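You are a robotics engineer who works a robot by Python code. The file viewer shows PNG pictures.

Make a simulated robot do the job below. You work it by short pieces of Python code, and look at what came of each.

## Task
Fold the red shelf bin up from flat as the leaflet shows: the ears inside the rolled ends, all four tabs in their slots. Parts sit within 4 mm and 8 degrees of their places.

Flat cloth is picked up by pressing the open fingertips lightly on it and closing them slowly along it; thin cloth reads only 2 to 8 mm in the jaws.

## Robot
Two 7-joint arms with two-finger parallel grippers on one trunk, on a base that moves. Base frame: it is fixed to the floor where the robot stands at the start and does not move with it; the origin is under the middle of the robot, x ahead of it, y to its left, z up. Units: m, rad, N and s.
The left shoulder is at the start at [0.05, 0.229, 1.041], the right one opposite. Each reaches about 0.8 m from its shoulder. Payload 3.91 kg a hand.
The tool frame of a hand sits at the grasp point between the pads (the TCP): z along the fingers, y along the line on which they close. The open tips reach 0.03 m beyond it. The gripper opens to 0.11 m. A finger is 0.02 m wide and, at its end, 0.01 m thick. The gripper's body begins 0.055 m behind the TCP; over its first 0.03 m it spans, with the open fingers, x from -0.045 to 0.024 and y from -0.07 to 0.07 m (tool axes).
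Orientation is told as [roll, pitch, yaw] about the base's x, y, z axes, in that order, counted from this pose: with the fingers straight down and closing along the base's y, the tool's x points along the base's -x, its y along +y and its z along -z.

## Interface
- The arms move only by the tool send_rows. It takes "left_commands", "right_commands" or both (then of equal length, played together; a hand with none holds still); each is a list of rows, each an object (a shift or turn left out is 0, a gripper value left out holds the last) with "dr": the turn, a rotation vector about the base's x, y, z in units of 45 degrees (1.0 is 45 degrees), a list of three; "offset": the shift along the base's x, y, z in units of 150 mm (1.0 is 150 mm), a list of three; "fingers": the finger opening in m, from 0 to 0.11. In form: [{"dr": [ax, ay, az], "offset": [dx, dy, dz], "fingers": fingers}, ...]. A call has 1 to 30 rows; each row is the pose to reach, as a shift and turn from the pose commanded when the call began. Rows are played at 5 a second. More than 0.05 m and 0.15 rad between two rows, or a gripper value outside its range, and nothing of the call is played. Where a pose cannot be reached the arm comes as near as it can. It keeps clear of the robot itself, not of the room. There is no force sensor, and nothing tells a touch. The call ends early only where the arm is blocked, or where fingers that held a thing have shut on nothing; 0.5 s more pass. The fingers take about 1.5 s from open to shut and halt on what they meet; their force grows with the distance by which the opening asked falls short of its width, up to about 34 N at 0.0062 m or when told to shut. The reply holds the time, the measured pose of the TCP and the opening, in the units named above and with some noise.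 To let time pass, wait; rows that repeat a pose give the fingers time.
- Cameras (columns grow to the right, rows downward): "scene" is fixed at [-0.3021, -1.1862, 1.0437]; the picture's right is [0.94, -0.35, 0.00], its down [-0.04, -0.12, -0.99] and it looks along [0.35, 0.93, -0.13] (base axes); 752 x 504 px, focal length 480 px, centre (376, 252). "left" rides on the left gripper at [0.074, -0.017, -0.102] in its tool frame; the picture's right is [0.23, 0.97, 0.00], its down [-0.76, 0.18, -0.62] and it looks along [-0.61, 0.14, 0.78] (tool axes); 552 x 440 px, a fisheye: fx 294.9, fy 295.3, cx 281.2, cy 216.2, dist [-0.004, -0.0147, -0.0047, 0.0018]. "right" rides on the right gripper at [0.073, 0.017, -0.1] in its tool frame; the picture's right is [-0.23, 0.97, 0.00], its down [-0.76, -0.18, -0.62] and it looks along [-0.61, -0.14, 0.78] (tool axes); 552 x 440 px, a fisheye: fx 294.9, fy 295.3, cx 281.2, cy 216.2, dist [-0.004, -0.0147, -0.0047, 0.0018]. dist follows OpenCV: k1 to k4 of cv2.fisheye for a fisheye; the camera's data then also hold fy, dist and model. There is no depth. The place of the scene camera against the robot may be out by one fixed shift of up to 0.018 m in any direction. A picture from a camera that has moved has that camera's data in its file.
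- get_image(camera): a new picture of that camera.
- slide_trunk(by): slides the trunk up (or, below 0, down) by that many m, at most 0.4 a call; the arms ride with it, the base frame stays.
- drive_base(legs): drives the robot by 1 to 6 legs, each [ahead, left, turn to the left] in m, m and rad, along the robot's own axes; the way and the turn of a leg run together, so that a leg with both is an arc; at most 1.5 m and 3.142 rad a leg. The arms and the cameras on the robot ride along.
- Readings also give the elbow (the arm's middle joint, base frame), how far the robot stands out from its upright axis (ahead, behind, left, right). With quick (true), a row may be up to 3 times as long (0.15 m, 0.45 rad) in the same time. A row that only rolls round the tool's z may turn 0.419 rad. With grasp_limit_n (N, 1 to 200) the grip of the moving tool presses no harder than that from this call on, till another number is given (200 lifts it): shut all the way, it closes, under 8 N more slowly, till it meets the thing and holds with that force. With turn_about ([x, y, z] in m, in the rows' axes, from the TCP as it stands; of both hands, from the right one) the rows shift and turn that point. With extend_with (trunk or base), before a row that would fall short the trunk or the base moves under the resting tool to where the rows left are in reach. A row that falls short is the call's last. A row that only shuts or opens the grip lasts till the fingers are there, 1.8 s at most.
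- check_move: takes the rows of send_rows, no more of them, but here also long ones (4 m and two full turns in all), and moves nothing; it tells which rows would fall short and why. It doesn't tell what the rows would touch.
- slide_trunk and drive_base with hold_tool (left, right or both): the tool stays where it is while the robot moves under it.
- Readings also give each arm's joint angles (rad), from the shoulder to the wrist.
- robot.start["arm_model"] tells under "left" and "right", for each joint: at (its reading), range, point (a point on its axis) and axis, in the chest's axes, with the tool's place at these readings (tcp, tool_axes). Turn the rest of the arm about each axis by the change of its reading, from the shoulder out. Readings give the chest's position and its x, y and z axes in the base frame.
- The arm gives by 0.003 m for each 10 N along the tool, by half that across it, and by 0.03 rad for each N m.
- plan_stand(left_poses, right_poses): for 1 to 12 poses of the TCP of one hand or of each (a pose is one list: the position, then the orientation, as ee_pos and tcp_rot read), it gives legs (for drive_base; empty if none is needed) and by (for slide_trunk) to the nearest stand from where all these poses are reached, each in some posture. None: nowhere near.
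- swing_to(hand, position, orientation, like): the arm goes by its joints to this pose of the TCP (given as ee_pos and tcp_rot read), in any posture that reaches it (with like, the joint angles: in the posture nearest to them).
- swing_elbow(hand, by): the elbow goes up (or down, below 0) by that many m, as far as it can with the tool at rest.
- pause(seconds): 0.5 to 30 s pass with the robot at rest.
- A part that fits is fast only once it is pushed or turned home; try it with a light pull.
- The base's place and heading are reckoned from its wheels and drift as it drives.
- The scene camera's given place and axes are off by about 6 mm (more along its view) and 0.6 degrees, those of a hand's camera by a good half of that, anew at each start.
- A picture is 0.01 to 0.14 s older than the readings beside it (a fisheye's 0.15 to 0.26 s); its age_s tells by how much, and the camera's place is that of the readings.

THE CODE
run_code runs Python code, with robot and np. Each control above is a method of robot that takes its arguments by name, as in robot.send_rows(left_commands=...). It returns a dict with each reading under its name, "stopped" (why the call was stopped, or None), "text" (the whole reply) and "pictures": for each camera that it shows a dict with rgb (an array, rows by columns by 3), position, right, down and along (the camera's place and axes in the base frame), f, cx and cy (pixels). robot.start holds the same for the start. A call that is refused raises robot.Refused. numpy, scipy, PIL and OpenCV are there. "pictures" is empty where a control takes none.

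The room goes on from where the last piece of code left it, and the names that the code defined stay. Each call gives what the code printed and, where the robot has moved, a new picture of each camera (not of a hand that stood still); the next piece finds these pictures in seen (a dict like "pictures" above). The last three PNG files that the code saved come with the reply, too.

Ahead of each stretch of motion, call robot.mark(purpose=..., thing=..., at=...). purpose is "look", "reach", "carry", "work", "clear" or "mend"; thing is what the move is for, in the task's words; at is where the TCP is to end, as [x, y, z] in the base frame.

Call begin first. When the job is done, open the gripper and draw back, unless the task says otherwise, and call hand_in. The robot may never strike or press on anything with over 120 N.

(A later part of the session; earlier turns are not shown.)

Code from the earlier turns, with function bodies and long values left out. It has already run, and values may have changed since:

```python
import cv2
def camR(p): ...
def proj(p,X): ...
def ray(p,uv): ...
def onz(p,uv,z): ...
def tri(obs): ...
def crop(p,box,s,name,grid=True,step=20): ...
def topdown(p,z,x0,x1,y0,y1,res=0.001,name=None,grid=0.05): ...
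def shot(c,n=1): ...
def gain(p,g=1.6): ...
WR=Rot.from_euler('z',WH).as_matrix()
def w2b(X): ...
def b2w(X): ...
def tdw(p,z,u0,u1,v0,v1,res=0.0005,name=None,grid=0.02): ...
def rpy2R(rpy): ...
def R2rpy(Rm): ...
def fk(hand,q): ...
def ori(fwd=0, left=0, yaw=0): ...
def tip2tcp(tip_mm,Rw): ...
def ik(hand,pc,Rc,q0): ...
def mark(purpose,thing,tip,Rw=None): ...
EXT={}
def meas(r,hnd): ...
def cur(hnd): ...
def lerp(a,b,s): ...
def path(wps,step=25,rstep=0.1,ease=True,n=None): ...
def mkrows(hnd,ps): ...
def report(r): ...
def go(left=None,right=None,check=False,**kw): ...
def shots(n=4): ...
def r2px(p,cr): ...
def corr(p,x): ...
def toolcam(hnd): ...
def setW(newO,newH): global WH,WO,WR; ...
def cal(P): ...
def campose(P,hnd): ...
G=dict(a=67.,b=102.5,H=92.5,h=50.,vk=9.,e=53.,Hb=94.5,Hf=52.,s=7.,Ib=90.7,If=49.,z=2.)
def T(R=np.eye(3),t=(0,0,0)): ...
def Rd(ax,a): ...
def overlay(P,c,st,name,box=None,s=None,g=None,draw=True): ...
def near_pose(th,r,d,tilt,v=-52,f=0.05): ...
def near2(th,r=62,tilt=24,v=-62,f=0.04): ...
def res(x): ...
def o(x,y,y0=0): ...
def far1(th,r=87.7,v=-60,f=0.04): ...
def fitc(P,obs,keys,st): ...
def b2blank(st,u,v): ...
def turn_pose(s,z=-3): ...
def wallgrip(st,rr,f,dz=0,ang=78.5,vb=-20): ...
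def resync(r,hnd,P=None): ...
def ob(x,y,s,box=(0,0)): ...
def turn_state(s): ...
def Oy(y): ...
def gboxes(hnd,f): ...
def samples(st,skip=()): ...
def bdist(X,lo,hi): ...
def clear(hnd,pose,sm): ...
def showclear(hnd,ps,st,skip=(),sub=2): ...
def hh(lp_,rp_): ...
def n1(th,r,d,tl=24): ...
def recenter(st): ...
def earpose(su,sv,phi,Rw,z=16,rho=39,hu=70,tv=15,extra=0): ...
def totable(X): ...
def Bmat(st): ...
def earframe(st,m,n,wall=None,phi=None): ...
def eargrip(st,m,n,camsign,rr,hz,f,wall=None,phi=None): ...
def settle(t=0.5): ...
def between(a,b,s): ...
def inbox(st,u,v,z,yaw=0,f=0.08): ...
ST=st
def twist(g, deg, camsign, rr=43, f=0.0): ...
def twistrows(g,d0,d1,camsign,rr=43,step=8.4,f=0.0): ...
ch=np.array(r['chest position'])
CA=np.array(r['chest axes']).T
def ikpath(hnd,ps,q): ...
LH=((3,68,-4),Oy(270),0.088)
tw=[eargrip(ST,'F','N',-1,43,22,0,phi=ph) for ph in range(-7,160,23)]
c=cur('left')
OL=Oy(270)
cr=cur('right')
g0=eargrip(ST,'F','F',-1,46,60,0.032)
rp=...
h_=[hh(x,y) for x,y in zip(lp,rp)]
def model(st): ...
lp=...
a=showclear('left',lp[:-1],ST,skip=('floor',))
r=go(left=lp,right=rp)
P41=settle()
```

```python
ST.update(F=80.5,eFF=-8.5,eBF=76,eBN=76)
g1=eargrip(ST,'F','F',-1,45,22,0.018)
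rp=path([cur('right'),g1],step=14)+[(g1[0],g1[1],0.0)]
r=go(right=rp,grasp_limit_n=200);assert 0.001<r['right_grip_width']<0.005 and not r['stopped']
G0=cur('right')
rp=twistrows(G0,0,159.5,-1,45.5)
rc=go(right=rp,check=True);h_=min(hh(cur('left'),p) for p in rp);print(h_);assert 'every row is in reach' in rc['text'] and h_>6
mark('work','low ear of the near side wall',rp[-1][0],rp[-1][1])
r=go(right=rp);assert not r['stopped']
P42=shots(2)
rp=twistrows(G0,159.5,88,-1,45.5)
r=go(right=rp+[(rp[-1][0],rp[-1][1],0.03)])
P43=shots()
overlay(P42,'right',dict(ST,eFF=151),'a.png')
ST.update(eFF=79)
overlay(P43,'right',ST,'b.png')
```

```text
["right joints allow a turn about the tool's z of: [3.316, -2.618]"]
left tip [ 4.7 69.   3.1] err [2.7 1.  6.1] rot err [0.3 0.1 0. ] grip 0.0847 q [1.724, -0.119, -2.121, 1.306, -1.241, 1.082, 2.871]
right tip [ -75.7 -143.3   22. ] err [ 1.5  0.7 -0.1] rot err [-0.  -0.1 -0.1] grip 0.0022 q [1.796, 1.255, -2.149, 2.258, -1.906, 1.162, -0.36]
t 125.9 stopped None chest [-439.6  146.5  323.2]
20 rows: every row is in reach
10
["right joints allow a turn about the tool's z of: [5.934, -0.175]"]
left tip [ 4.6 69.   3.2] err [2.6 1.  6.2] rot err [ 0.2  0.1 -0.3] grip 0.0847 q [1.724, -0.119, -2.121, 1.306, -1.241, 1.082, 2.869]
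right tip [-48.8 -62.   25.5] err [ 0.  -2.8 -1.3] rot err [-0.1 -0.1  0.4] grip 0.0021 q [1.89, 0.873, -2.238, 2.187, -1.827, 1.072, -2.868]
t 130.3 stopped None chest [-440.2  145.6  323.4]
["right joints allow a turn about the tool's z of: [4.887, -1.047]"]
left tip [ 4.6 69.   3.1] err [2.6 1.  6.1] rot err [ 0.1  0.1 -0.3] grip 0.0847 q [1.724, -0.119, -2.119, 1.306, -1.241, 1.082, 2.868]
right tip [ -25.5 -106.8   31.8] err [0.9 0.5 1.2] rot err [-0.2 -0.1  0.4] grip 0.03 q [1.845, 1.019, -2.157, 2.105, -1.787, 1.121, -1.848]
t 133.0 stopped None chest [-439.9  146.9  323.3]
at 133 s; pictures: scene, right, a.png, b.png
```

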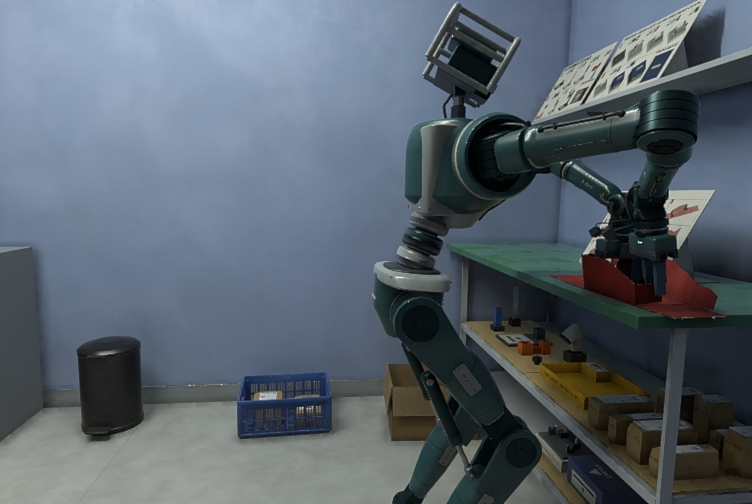

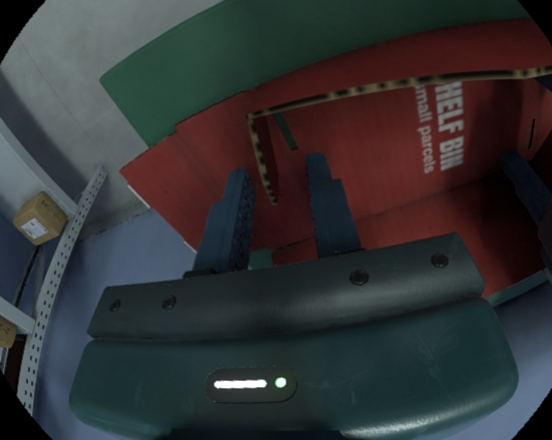

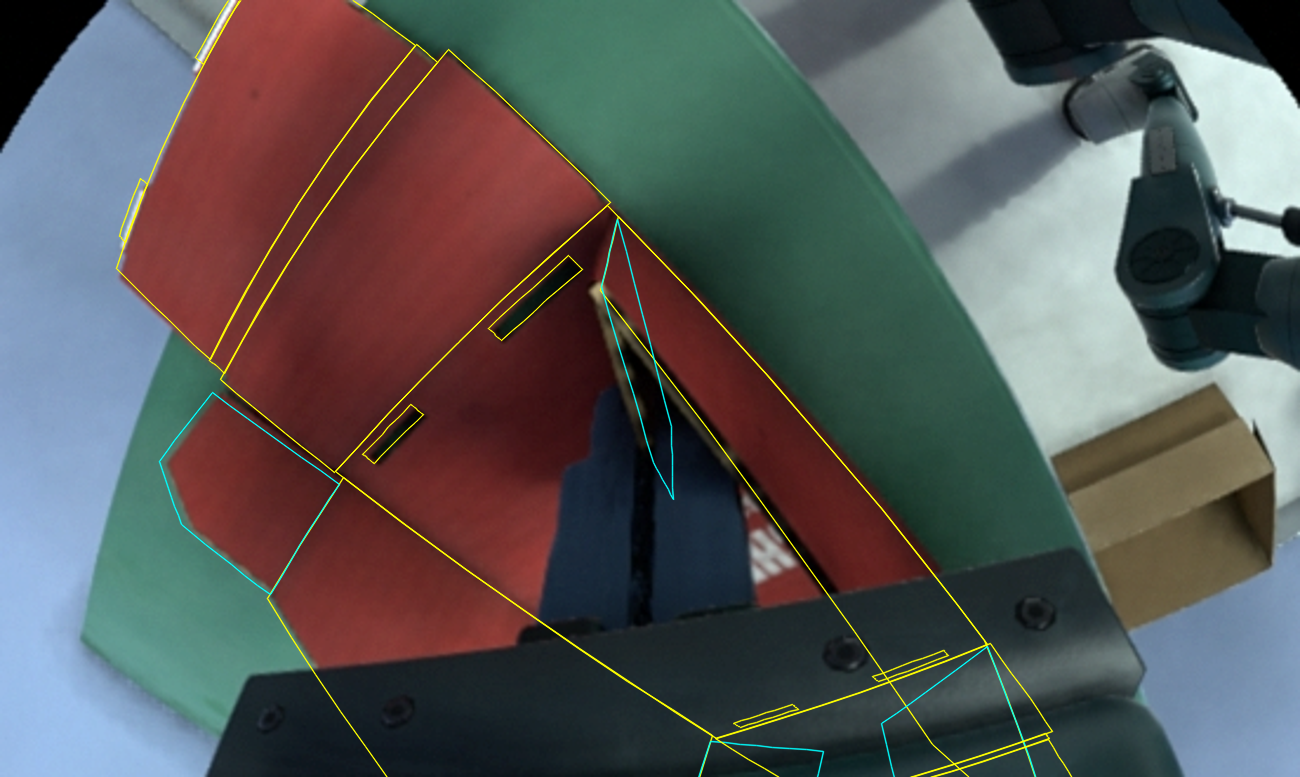

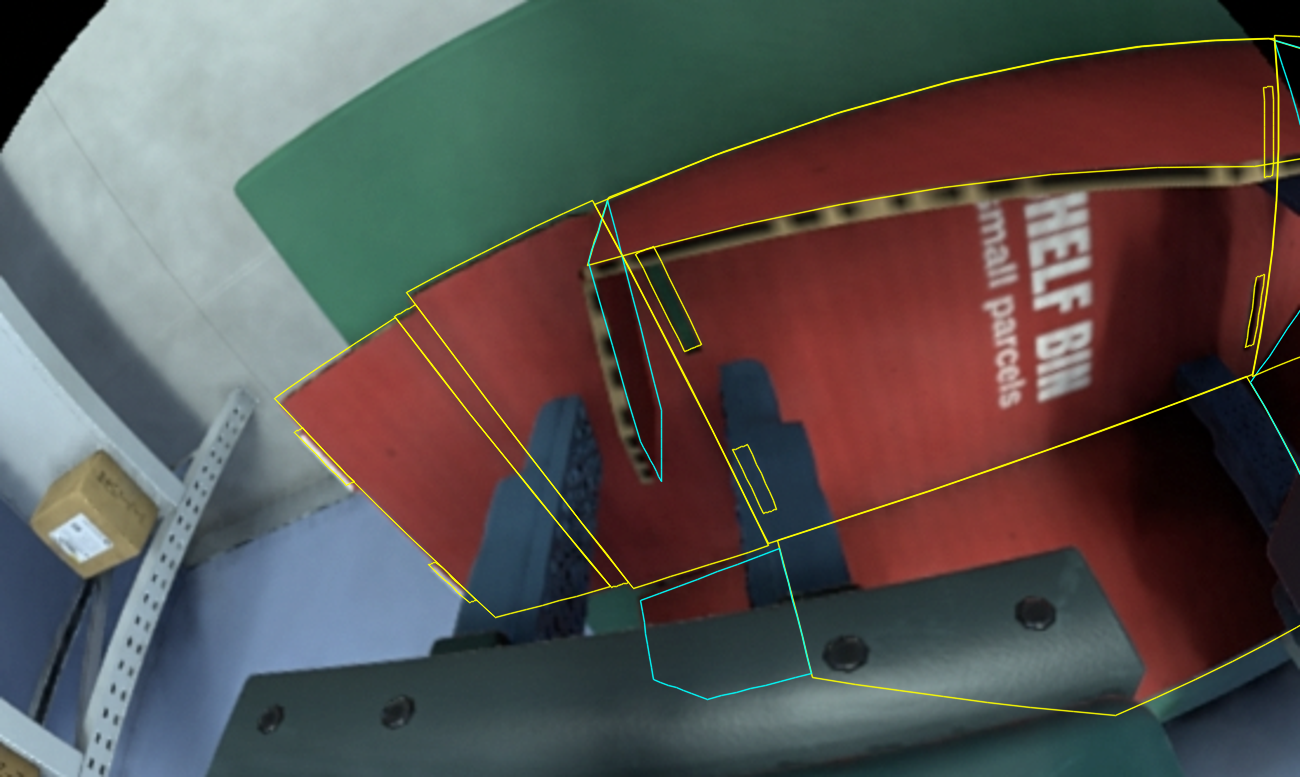

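```python
ST.update(eFF=77,F=81,eFN=-6.5)
c=cur('right')
g1=eargrip(ST,'F','N',-1,45,22,0.026)
rp=path([c,(c[0]+[18,-4,22],c[1],0.03),((35,-135,66),ori(-5,0,-52),0.032),eargrip(ST,'F','N',-1,50,64,0.032),eargrip(ST,'F','N',-1,47,48,0.032),g1],step=18,rstep=0.135)
a=showclear('right',rp,ST);rc=go(right=rp,check=True);h_=min(hh(cur('left'),p) for p in rp);print(h_)
assert a>5 and 'every row is in reach' in rc['text'] and h_>10
mark('reach','low ear of the far side wall',g1[0],g1[1])
r=go(right=rp)
P44=shots();print(campose(P44,'right')-g1[0])
overlay(P44,'right',ST,'a.png')
```

```text
right 11.1 tip-1 eFF | 11.1 tip-1 eFF | 14 tip-1 eFF | 18.7 tip-1 eFF | 24.4 tip-1 eFF | 30.8 tip-1 eFF | 29.5 tip+1 eFN | 23.3 tip+1 eFN | 15.1 tip+1 eFN | 12.3 tip+1 eFN | 12.9 tip+1 eFN | 16.6 tip+1 eFN | 14.6 tip+1 eFN | 12.5 tip+1 eFN | 11.4 tip+1 eFN
15 rows: every row is in reach
58
["right joints allow a turn about the tool's z of: [4.363, -1.745]"]
left tip [ 4.6 68.9  3.1] err [2.6 0.9 6.1] rot err [ 0.1  0.1 -0.3] grip 0.0848 q [1.726, -0.119, -2.119, 1.307, -1.241, 1.084, 2.869]
right tip [  77.2 -145.3   22.3] err [-0.1 -1.1  0.8] rot err [ 0.4 -0.1  0. ] grip 0.0257 q [1.686, 0.623, -2.105, 1.155, -1.168, 1.414, -1.267]
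t 136.4 stopped None chest [-439.9  146.9  322.9]
[-2.6694 -1.9434  1.3983]
at 136 s; pictures: scene, right, a.png
```

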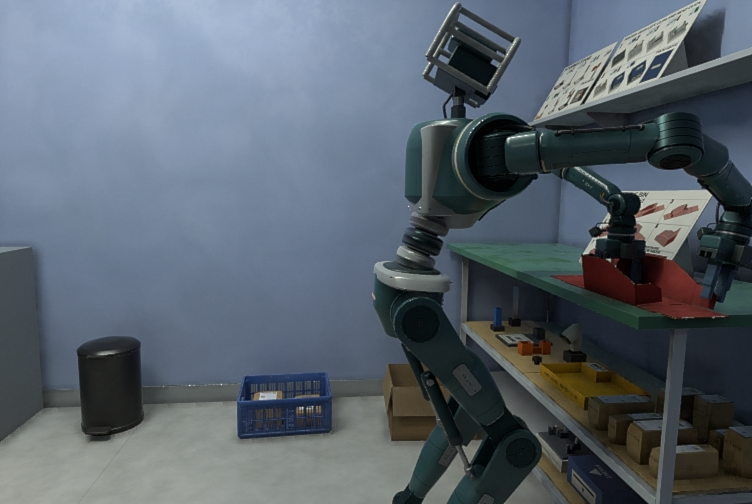

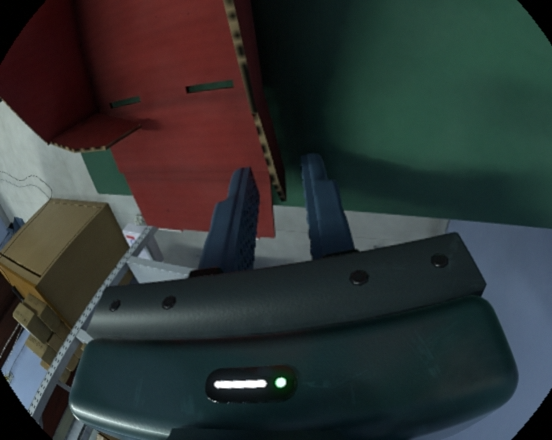

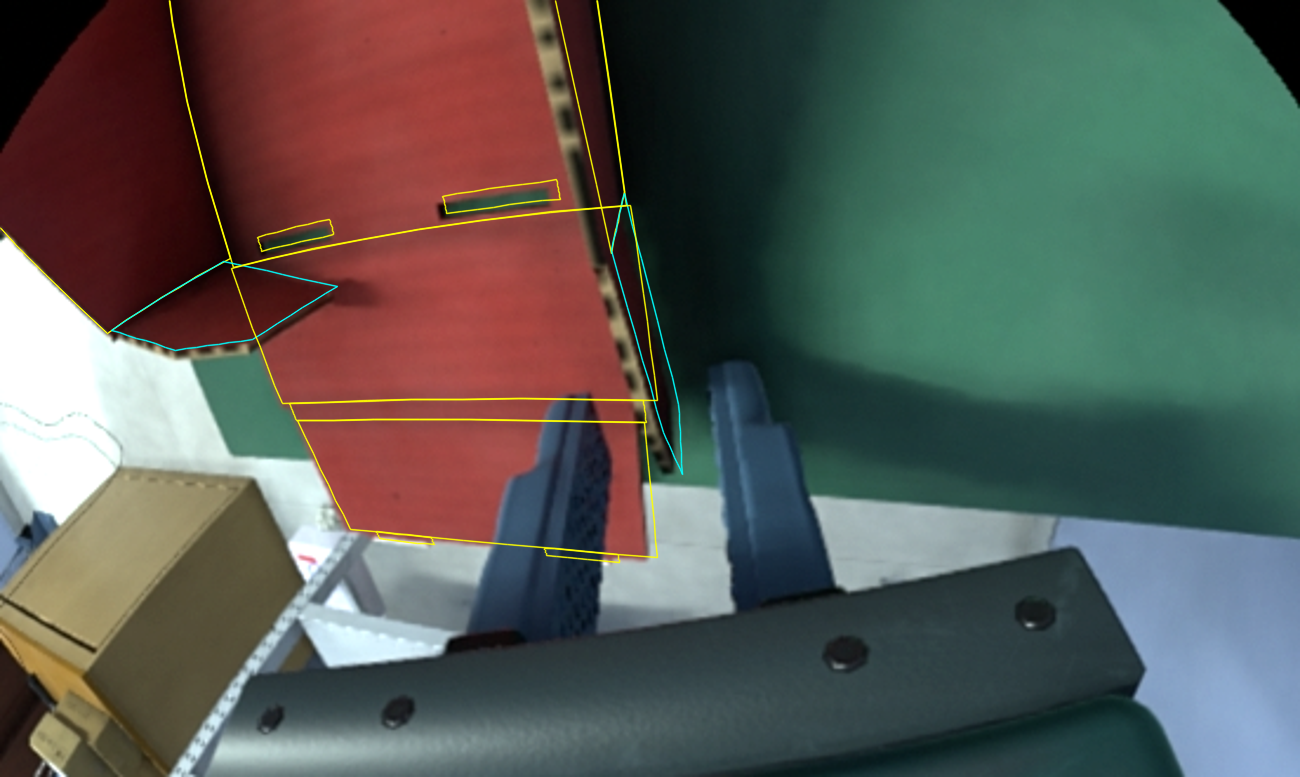

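```python
G0=(cur('right')[0]+[0,0.7,0],cur('right')[1],0.0)
rp=twistrows(G0,0,-159,-1,45.5)
rc=go(right=rp,check=True);h_=min(hh(cur('left'),p) for p in rp);print(h_);assert 'every row is in reach' in rc['text'] and h_>6
mark('work','low ear of the far side wall',rp[-1][0],rp[-1][1])
r=go(right=[G0]+rp);assert not r['stopped']
P45=shots(2)
rp=twistrows(G0,-159,-88,-1,45.5)
r=go(right=rp+[(rp[-1][0],rp[-1][1],0.03)])
P46=shots()
overlay(P45,'right',dict(ST,eFN=152),'a.png')
ST.update(eFN=78)
overlay(P46,'right',ST,'b.png');overlay(P46,'scene',ST,'c.png',box=(560,190,752,340))
```

```text
20 rows: every row is in reach
9
["right joints allow a turn about the tool's z of: [1.396, -4.712]"]
left tip [ 4.5 68.9  3.1] err [2.5 0.9 6.1] rot err [ 0.2  0.1 -0.3] grip 0.0848 q [1.726, -0.119, -2.119, 1.307, -1.241, 1.084, 2.868]
right tip [ 52.4 -61.3  30. ] err [ 0.4 -3.4  2. ] rot err [-0.3 -0.1 -0.3] grip 0.0019 q [1.773, 0.504, -2.192, 1.333, -1.086, 1.319, 1.737]
t 141.5 stopped None chest [-441.2  145.   320.7]
["right joints allow a turn about the tool's z of: [2.618, -3.491]"]
left tip [ 4.5 68.9  3.1] err [2.5 0.9 6.1] rot err [ 0.1  0.1 -0.3] grip 0.0848 q [1.723, -0.12, -2.121, 1.306, -1.241, 1.082, 2.869]
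right tip [  29.1 -104.9   34.7] err [0.4 0.1 0.7] rot err [ 0.2 -0.3 -0.2] grip 0.0295 q [1.747, 0.702, -2.091, 1.473, -1.222, 1.377, 0.504]
t 144.2 stopped None chest [-440.   146.2  323.9]
at 144 s; pictures: scene, right, a.png, b.png, c.png
```

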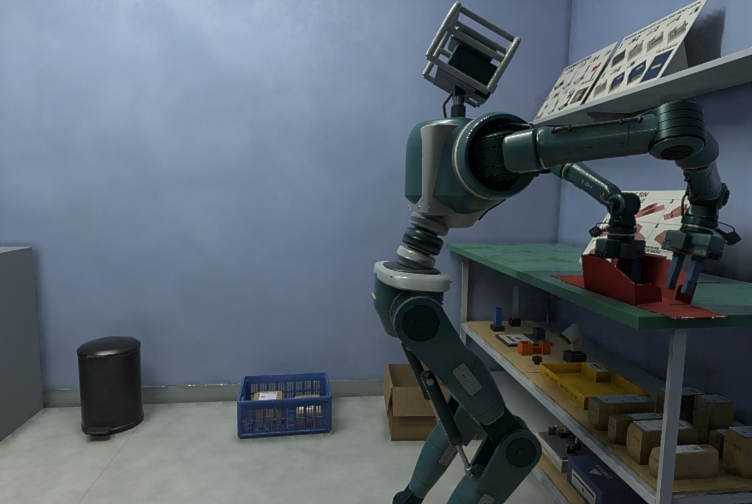

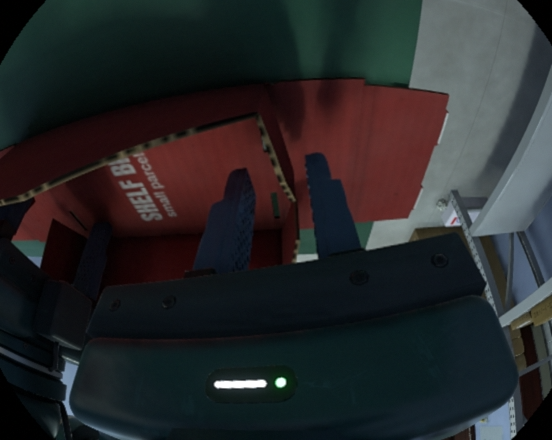

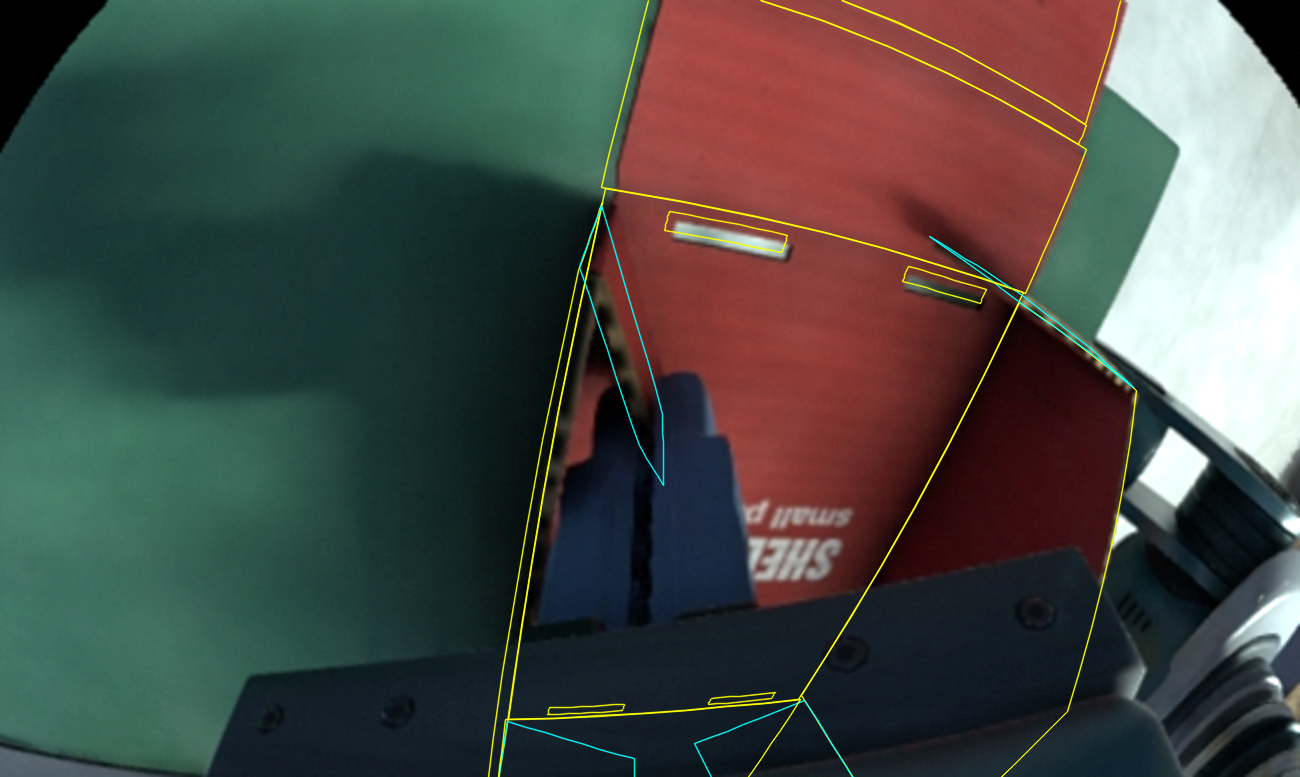

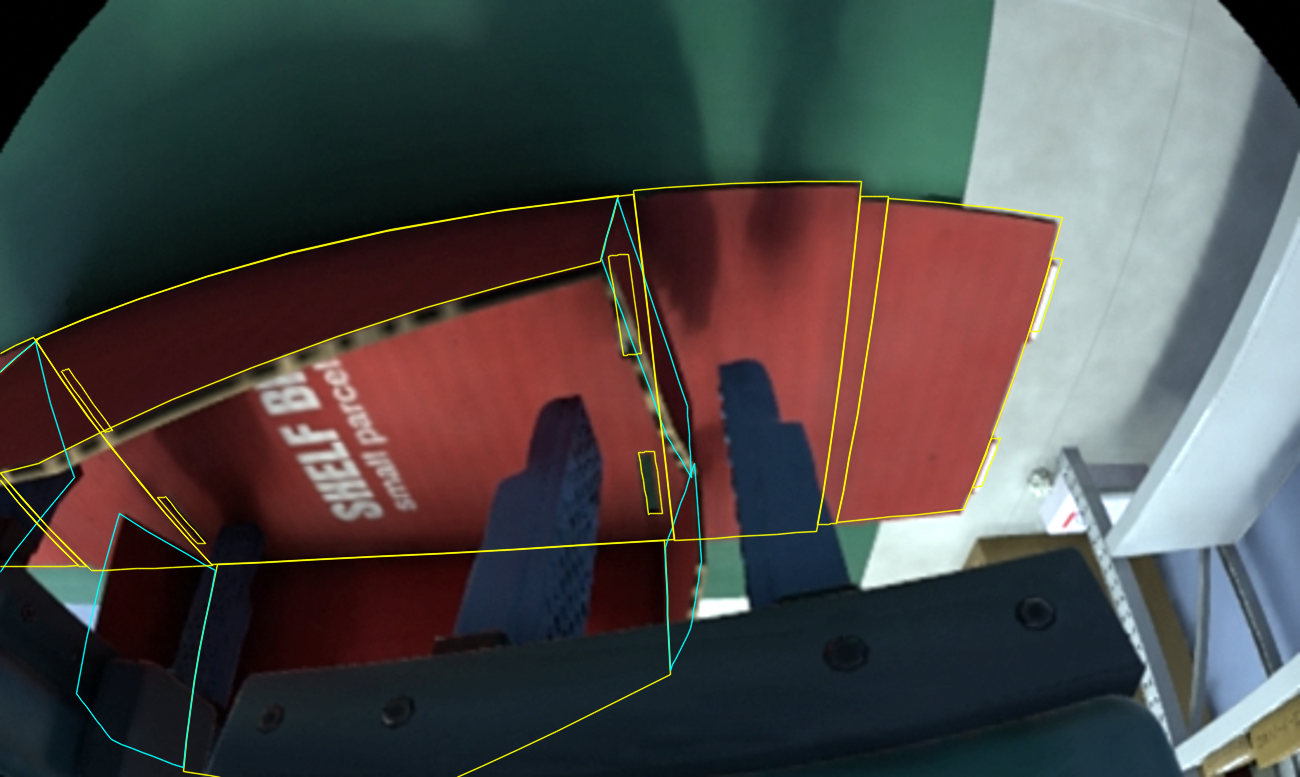

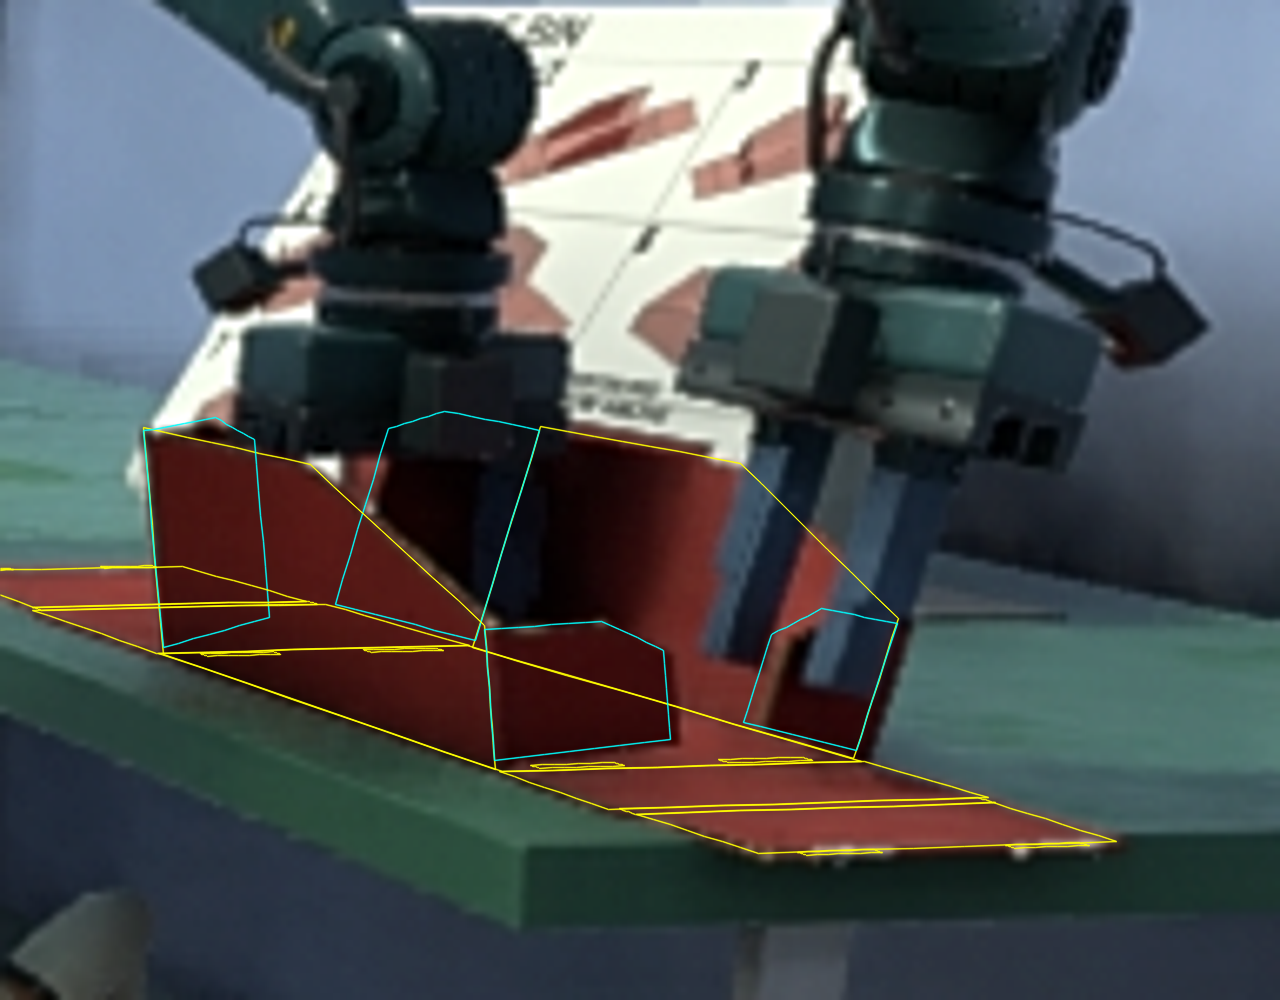

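```python
ST.update(N=76.5,v=0.7,u=-0.5);recenter(ST)
def flap_pt(n,A,B,S,r,off=1.5):
    # 2D: (distance inward from the floor crease, height)
    d=lambda t:np.array([-np.cos(np.radians(t)),np.sin(np.radians(t))]);nr=lambda t:np.array([-np.sin(np.radians(t)),-np.cos(np.radians(t))])
    return np.array([0,1.5])+G['H'+n]*d(A)+G['s']*d(A+B)+r*d(A+S)+off*nr(A+S)
def fpose(n,pt,tau,w,lat,d=0,yaw=-180,u=0):
    # pt lies lat mm outside the inner finger's pad and d mm up from its tip
    t=np.radians(tau);zt=np.array([np.sin(t),-np.cos(t)]);l=np.array([np.cos(t),np.sin(t)])
    c=np.array(pt)+d*zt-(w/2+lat)*l;sg=1 if n=='f' else -1
    return (np.array([u,sg*(c[0]-102.5),c[1]]),ori(0,sg*tau,yaw),w/1000)
f0=fpose('f',flap_pt('f',0,0,0,52),30,45,10,22)
c=cur('right');cl=cur('left')
rp=path([c,(c[0]-30*c[1][:,2]+[0,-3,0],c[1],0.03),((22,-150,70),ori(-8,10,-174),0.038),((5,-225,45),ori(-2,24,-180),0.045),(f0[0]+[0,-22,30],f0[1],0.045),(f0[0]+[0,-9,4],f0[1],0.045),f0],step=20,rstep=0.13)
lp=[((2,68,5),OL,0.084),((1,64,12),OL,0.084),((0,52,14),OL,0.084),((-1,39,12),OL,0.084),((-1,35,7),OL,0.084),((-1,35,2),OL,0.084),((-1,35,-2),OL,0.084),((-1,35,-5),OL,0.084)]
a=showclear('right',rp,ST);b=showclear('left',lp[:5],ST,skip=('floor',))
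def lift_rows(n,yaw):
    rows=[fpose(n,flap_pt(n,0,0,0,49),30,45,10,18,yaw)]
    for A,S_ in((3,1),(8,4),(15,9),(23,15),(31,21),(37,25)): rows.append(fpose(n,flap_pt(n,A,S_/2,S_,48.6),30,45,10,18,yaw))
    for A,S_,rr in((46,31,32),(55,37,33),(64,43,34.5),(73,48,36),(81,53,38),(87,57,40),(90,60,41)): rows.append(fpose(n,flap_pt(n,A,S_/2,S_,rr),np.interp(A,[40,90],[30,25]),45,9,0.5,yaw))
    return rows
lr=lift_rows('f',-180);print([np.round(p[0][1:]) for p in [f0]+lr])
rc=go(left=lp,right=rp+lr,check=True)
```

```text
right 10.7 tip+1 eFN | 12.8 tip+1 eFN | 8.7 tip-1 eFN | 14.3 tip-1 eFN | 23.9 tip-1 eFN | 35.6 tip-1 eFN | 42.1 tip+1 tf-1 | 41.8 tip+1 tf-1 | 41.8 tip+1 tf-1 | 28.1 tip-1 fC | 18 tip-1 fC | 8.1 tip-1 fC | 7 tip-1 fC | 1.7 fin-1 fC
left 8.4 body eBF | 10.4 body eBF | 11.5 body F | 9.8 body F | 8.7 body F
[array([-231.,  -35.]), array([-230.,  -32.]), array([-229.,  -25.]), array([-228.,  -13.]), array([-223.,    4.]), array([-215.,   22.]), array([-203.,   38.]), array([-192.,   48.]), array([-178.,   60.]), array([-162.,   68.]), array([-145.,   74.]), array([-128.,   75.]), array([-111.,   74.]), array([-99.,  71.]), array([-93.,  68.])]
28 rows: every row is in reach
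at 144 s; pictures: scene
```

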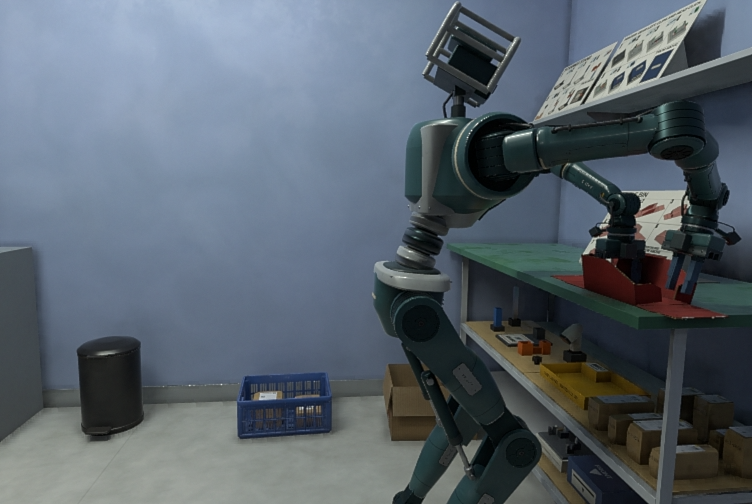

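```python
import inspect
print(ST);print(G)
print(cur('left'));print(cur('right'))
```

```text
{'u': 0, 'v': 0, 'yaw': -180, 'N': 76.5, 'F': 81, 'eFN': 78, 'eFF': 77, 'eBN': 76, 'eBF': 76, 'fA': 0, 'fB': 0, 'fC': 0, 'bA': 0, 'bB': 0, 'bC': 0, 'dz': 0.5}
{'a': 67.0, 'b': 102.5, 'H': 92.5, 'h': 50.0, 'vk': 9.0, 'e': 56.3, 'Hb': 94.5, 'Hf': 52.0, 's': 7.0, 'Ib': 90.7, 'If': 49.0, 'z': 1.0, 'be': 99.0}
(array([ 2.5, 67.3, -3. ]), array([[ 0.,  1.,  0.],
       [ 1., -0.,  0.],
       [ 0.,  0., -1.]]), 0.084)
(array([  29.2732, -105.7285,   33.9473]), array([[ 0.9584,  0.1432, -0.247 ],
       [ 0.1478, -0.989 ,  0.    ],
       [-0.2443, -0.0365, -0.969 ]]), 0.03)
at 144 s; pictures: none, as the robot has not moved
```

```python
P=shots()
overlay(P,'scene',ST,'a.png',box=(500,150,752,340));overlay(P,'left',ST,'b.png');overlay(P,'right',ST,'c.png')
for p in lp: print(np.round(p[0],1),p[2])
print()
for p in rp: print(np.round(p[0],1),np.round(p[1][:,2],2),p[2])
print()
for p in lr: print(np.round(p[0],1),np.round(p[1][:,2],2),p[2])
```

```text
[ 2 68  5] 0.084
[ 1 64 12] 0.084
[ 0 52 14] 0.084
[-1 39 12] 0.084
[-1 35  7] 0.084
[-1 35  2] 0.084
[-1 35 -2] 0.084
[-1 35 -5] 0.084

[  31.7 -106.7   43.3] [-0.25  0.   -0.97] 0.03
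[  36.4 -108.6   62. ] [-0.25  0.   -0.97] 0.03
[  30.6 -125.7   65.9] [-0.2   0.07 -0.98] 0.033299277740522534
[  24.2 -143.8   68.9] [-0.16  0.15 -0.98] 0.036793965952870995
[  19.3 -161.8   66.1] [-0.12  0.21 -0.97] 0.03909852459404416
[  15.3 -179.7   60.1] [-0.1   0.27 -0.96] 0.04077593003525151
[  11.2 -197.7   54.1] [-0.08  0.32 -0.94] 0.042453335476458874
[   7.1 -215.7   48.1] [-0.05  0.38 -0.92] 0.04413074091766623
[   4.2 -229.5   36.8] [-0.03  0.42 -0.91] 0.045
[   2.5 -238.8   19.9] [-0.02  0.45 -0.89] 0.045
[   0.8 -248.1    3. ] [-0.01  0.48 -0.87] 0.045
[   0.  -248.2  -14.1] [ 0.    0.5  -0.87] 0.045
[   0.  -239.5  -31.4] [ 0.    0.5  -0.87] 0.045
[   0.  -230.6  -35.3] [ 0.    0.5  -0.87] 0.045

[   0.  -229.6  -31.8] [ 0.    0.5  -0.87] 0.045
[   0.  -229.1  -25.3] [ 0.    0.5  -0.87] 0.045
[   0.  -227.9  -13.2] [ 0.    0.5  -0.87] 0.045
[   0.  -223.5    3.9] [ 0.    0.5  -0.87] 0.045
[   0.  -214.8   22.3] [ 0.    0.5  -0.87] 0.045
[   0.  -202.6   38.5] [ 0.    0.5  -0.87] 0.045
[   0.  -191.9   48.5] [ 0.    0.5  -0.87] 0.045
[   0.  -177.8   60. ] [ 0.    0.49 -0.87] 0.045
[   0.  -162.1   68.4] [ 0.    0.48 -0.88] 0.045
[   0.  -144.9   73.6] [ 0.    0.46 -0.89] 0.045
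[   0.  -127.5   75.2] [ 0.    0.45 -0.89] 0.045
[   0.  -111.3   73.7] [ 0.    0.44 -0.9 ] 0.045
[  0.  -99.   70.6] [ 0.    0.43 -0.9 ] 0.045
[  0.  -92.6  67.6] [ 0.    0.42 -0.91] 0.045
at 144 s; pictures: a.png, b.png, c.png
```

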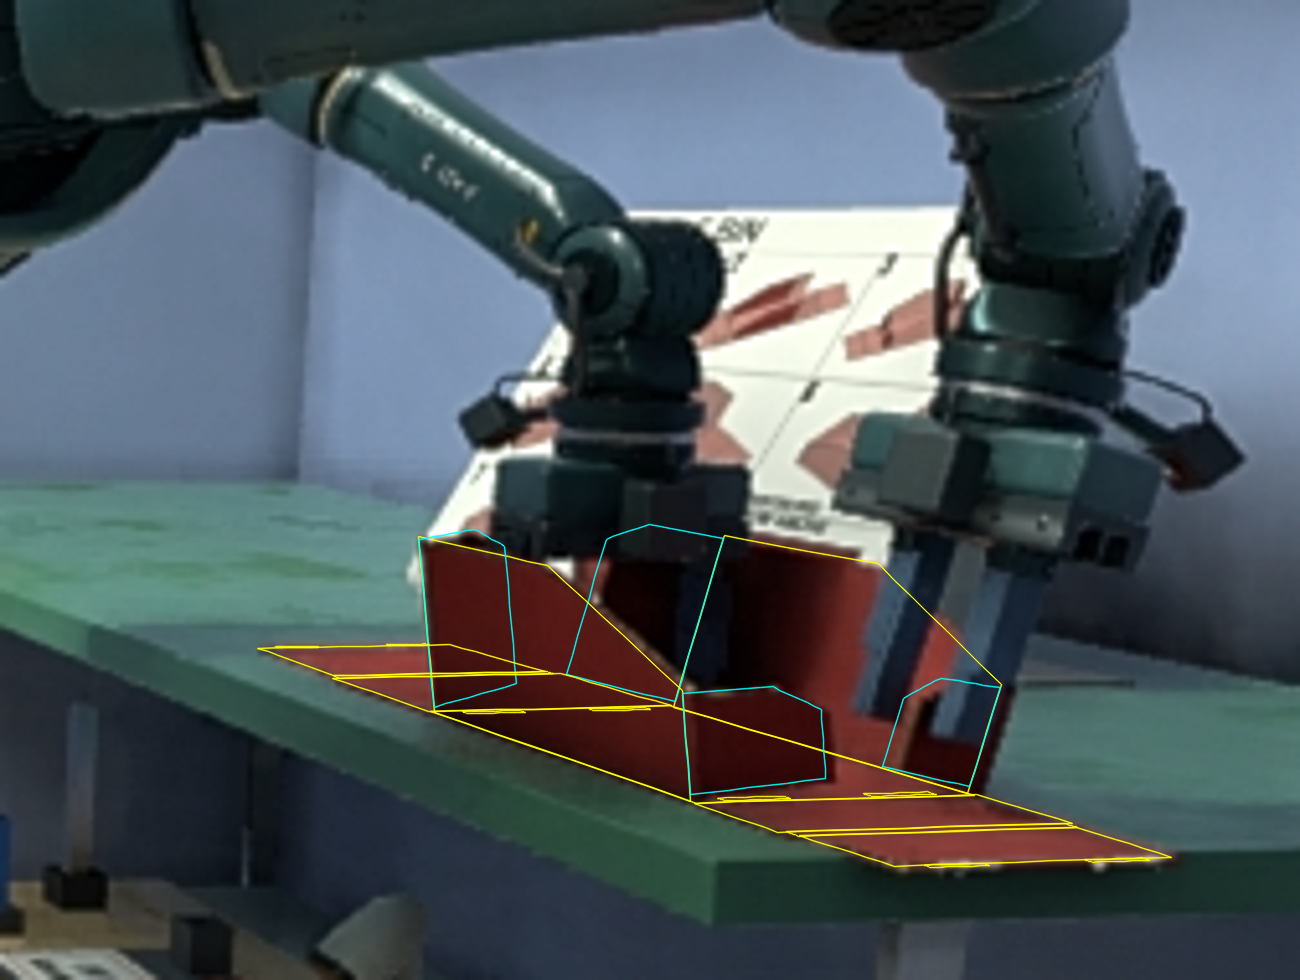

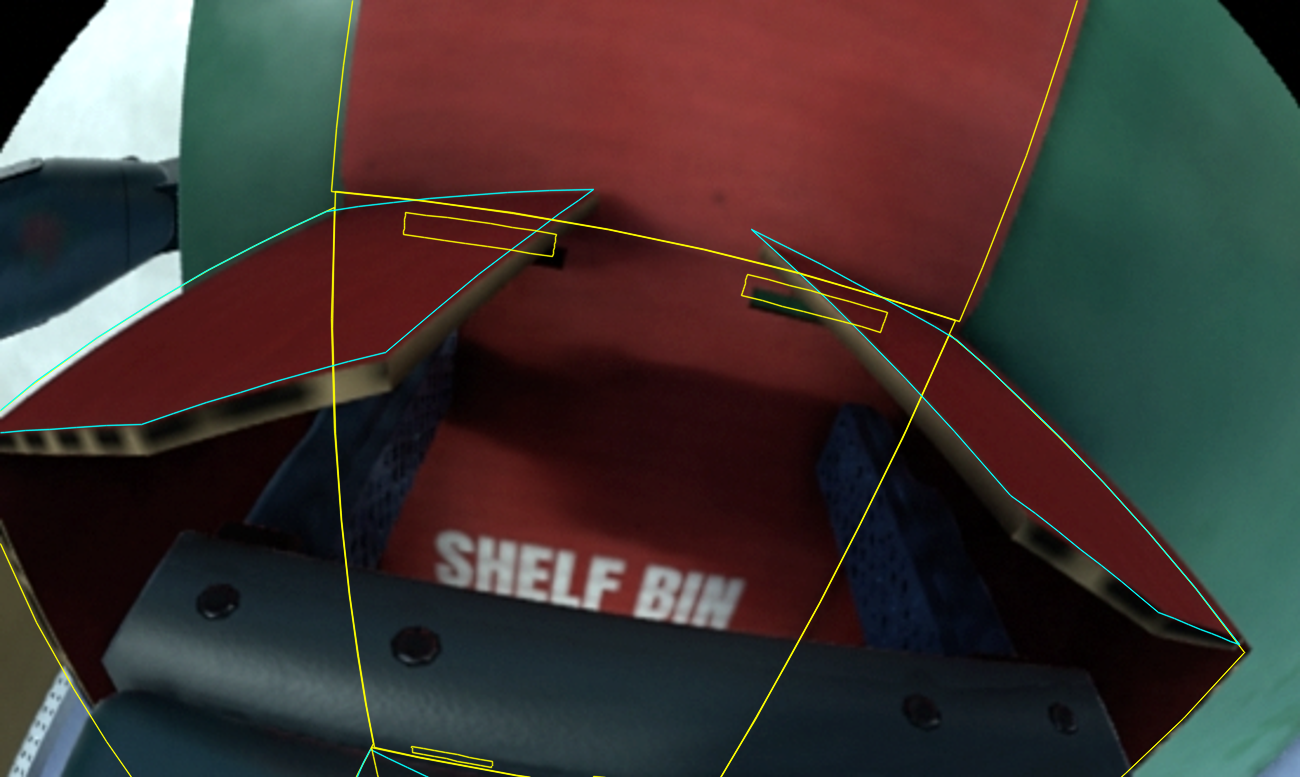

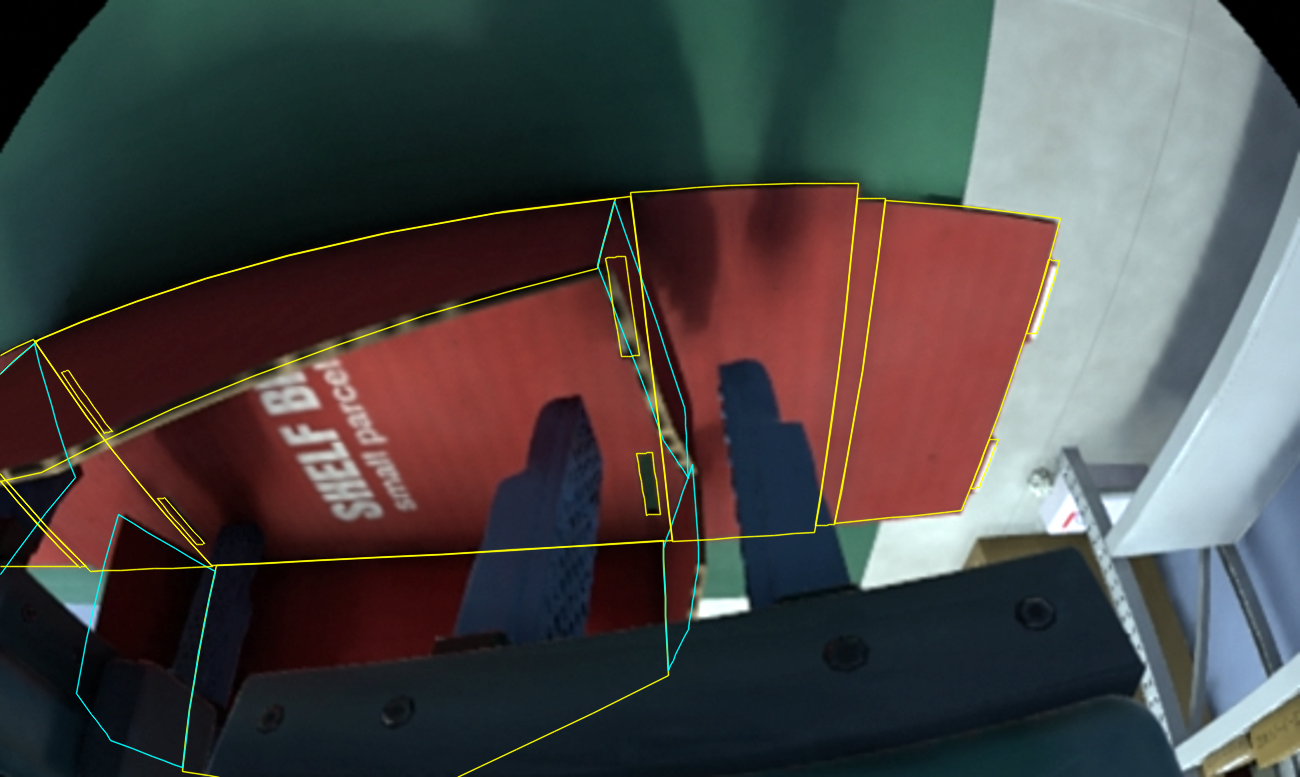

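```python
showclear('left',lp,ST,skip=('floor',));showclear('right',rp,ST)
for a in (80,85,87,90):
    s=dict(ST,N=a,F=a);print(a,clear('left',lp[-1],samples(s,('floor',))))
overlay(P,'scene',ST,'a.png',box=(560,200,752,320),draw=False,g=2.0)
overlay(P,'left',ST,'b.png',box=(0,0,552,440),draw=False)
```

```text
left 8.4 body eBF | 10.4 body eBF | 11.5 body F | 9.8 body F | 8.7 body F | 7.9 body F | 7.3 body F | 6.8 body F
right 10.7 tip+1 eFN | 12.8 tip+1 eFN | 8.7 tip-1 eFN | 14.3 tip-1 eFN | 23.9 tip-1 eFN | 35.6 tip-1 eFN | 42.1 tip+1 tf-1 | 41.8 tip+1 tf-1 | 41.8 tip+1 tf-1 | 28.1 tip-1 fC | 18 tip-1 fC | 8.1 tip-1 fC | 7 tip-1 fC | 1.7 fin-1 fC
80 (8.2, 'body', 'F')
85 (1.4, 'body', 'F')
87 (-1.4, 'body', 'F')
90 (-5.5, 'body', 'F')
at 144 s; pictures: a.png, b.png
```

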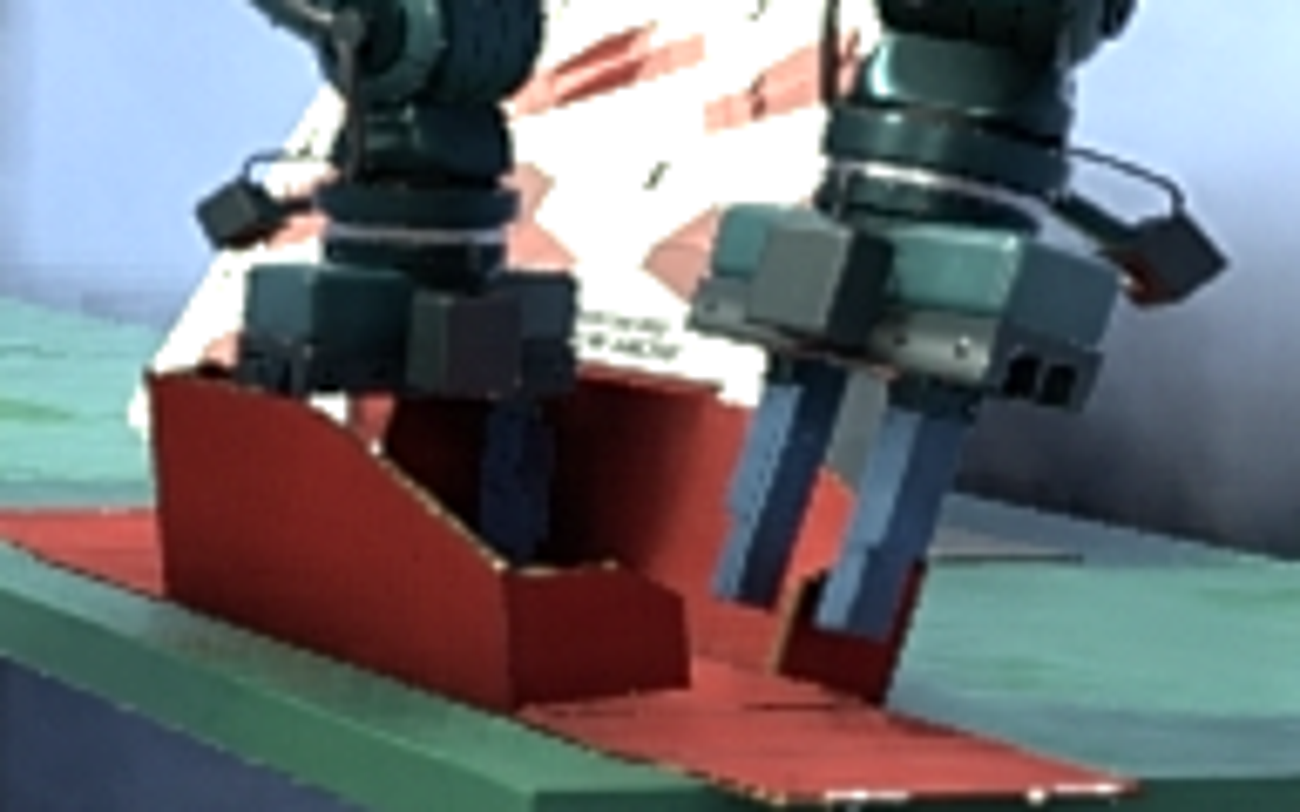

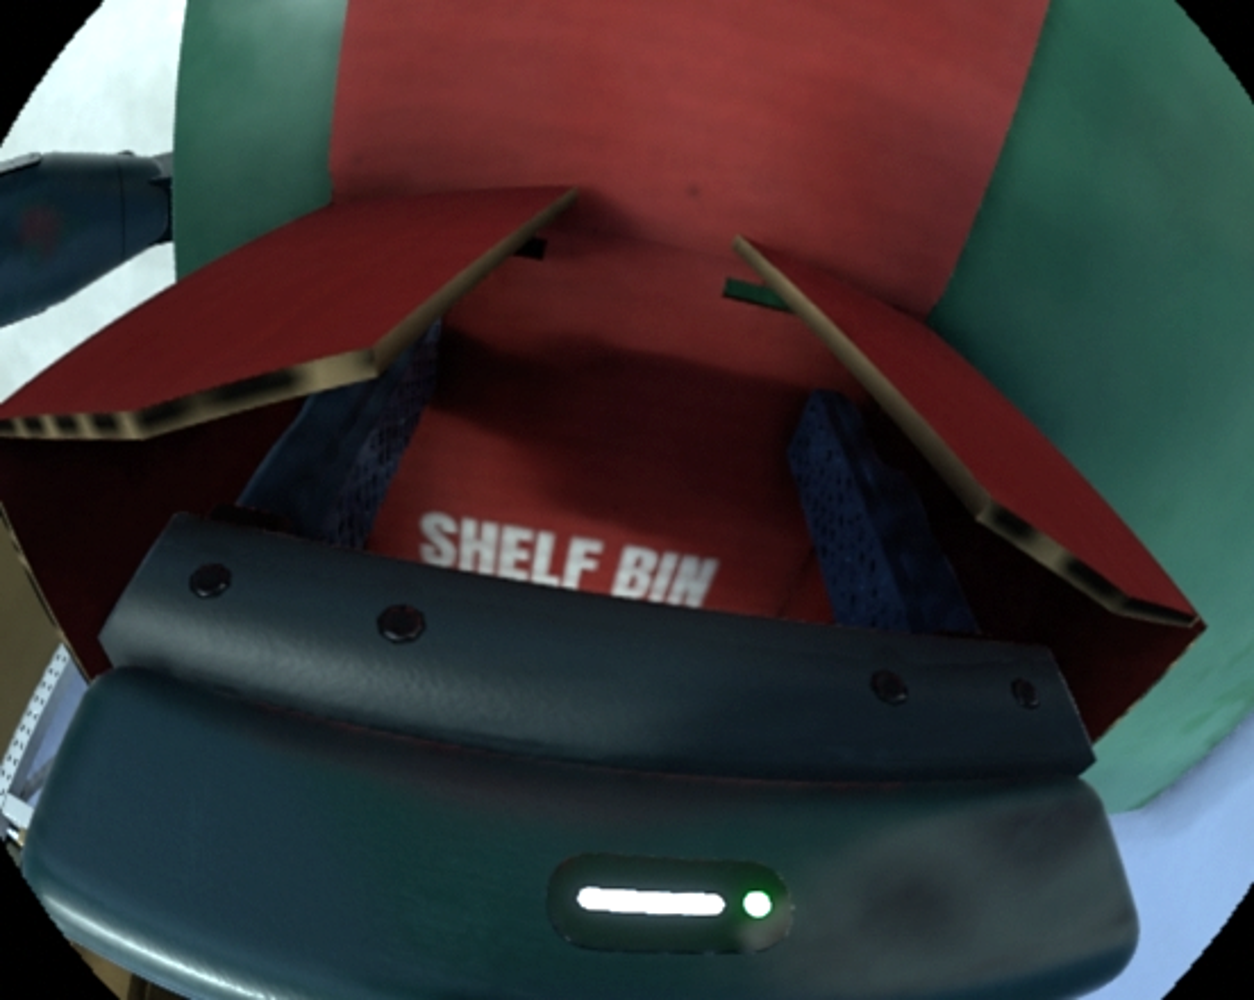

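```python
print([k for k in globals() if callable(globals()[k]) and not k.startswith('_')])
p=P['left']
Rt=camR(p)@EXT['left'][1].T;p0=p['position']-Rt@EXT['left'][0]
for nm,(x,y) in (('front-left',(175,513)),('front-right',(1048,648)),('l2',(103,637)),('r2',(1095,762))):
    uv=np.array([x,y])/2.2727-0.5
    K=np.array([[294.9,0,281.2],[0,295.3,216.2],[0,0,1]]);D=np.array([-0.004,-0.0147,-0.0047,0.0018])
    n=cv2.fisheye.undistortPoints(uv.reshape(1,1,2),K,D)[0,0]
    d=EXT['left'][1]@np.array([n[0],n[1],1]);c=np.array(EXT['left'][0])
    print(nm,[np.round((c+d*(z-c[2])/d[2])*1000,1) for z in (-0.04,-0.045,-0.05,-0.055,-0.06)])
```

```text
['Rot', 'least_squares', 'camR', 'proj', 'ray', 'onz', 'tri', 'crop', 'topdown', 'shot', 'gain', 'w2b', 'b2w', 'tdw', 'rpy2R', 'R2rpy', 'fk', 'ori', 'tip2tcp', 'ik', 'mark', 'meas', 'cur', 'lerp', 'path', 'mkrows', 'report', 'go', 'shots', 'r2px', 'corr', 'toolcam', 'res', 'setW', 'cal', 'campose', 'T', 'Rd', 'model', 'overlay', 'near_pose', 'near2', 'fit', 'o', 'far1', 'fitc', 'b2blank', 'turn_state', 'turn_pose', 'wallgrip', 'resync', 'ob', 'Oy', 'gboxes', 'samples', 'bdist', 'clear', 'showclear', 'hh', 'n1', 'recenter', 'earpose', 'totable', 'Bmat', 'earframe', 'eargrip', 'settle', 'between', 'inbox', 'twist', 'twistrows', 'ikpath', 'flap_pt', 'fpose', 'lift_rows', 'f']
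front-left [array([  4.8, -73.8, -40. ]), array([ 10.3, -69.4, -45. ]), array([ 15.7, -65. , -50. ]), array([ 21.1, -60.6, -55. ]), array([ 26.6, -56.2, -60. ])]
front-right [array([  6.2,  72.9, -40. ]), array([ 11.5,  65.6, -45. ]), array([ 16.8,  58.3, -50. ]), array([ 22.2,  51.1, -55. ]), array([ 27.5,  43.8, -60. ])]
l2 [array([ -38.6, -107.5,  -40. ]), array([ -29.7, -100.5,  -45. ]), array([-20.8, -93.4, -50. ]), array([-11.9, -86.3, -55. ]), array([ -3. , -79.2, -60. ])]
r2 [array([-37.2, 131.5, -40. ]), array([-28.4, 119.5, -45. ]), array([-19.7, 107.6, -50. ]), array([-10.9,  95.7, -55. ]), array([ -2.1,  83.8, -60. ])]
at 144 s; pictures: none, as the robot has not moved
```

```python
mark('reach','low end wall of the shelf bin',rp[-1][0],rp[-1][1])
r=go(left=lp,right=rp)
P=shots()
overlay(P,'scene',ST,'a.png',box=(540,190,752,350));overlay(P,'left',ST,'b.png');overlay(P,'right',ST,'c.png')
```

```text
["left joints allow a turn about the tool's z of: [5.76, -0.175]", "right joints allow a turn about the tool's z of: [3.316, -2.967]"]
left tip [ 0.8 34.7  4.1] err [ 1.8 -0.3  9.1] rot err [0.3 0.1 0. ] grip 0.0849 q [1.695, -0.216, -2.101, 1.192, -1.222, 1.117, 2.866]
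right tip [   0.7 -231.8  -35.1] err [ 0.7 -1.2  0.2] rot err [-0.1 -0.1  0.1] grip 0.0444 q [1.508, 1.187, -2.046, 1.374, -0.874, 1.038, -0.148]
t 147.4 stopped None chest [-439.9  145.4  322.5]
at 147 s; pictures: scene, right, left, a.png, b.png, c.png
```

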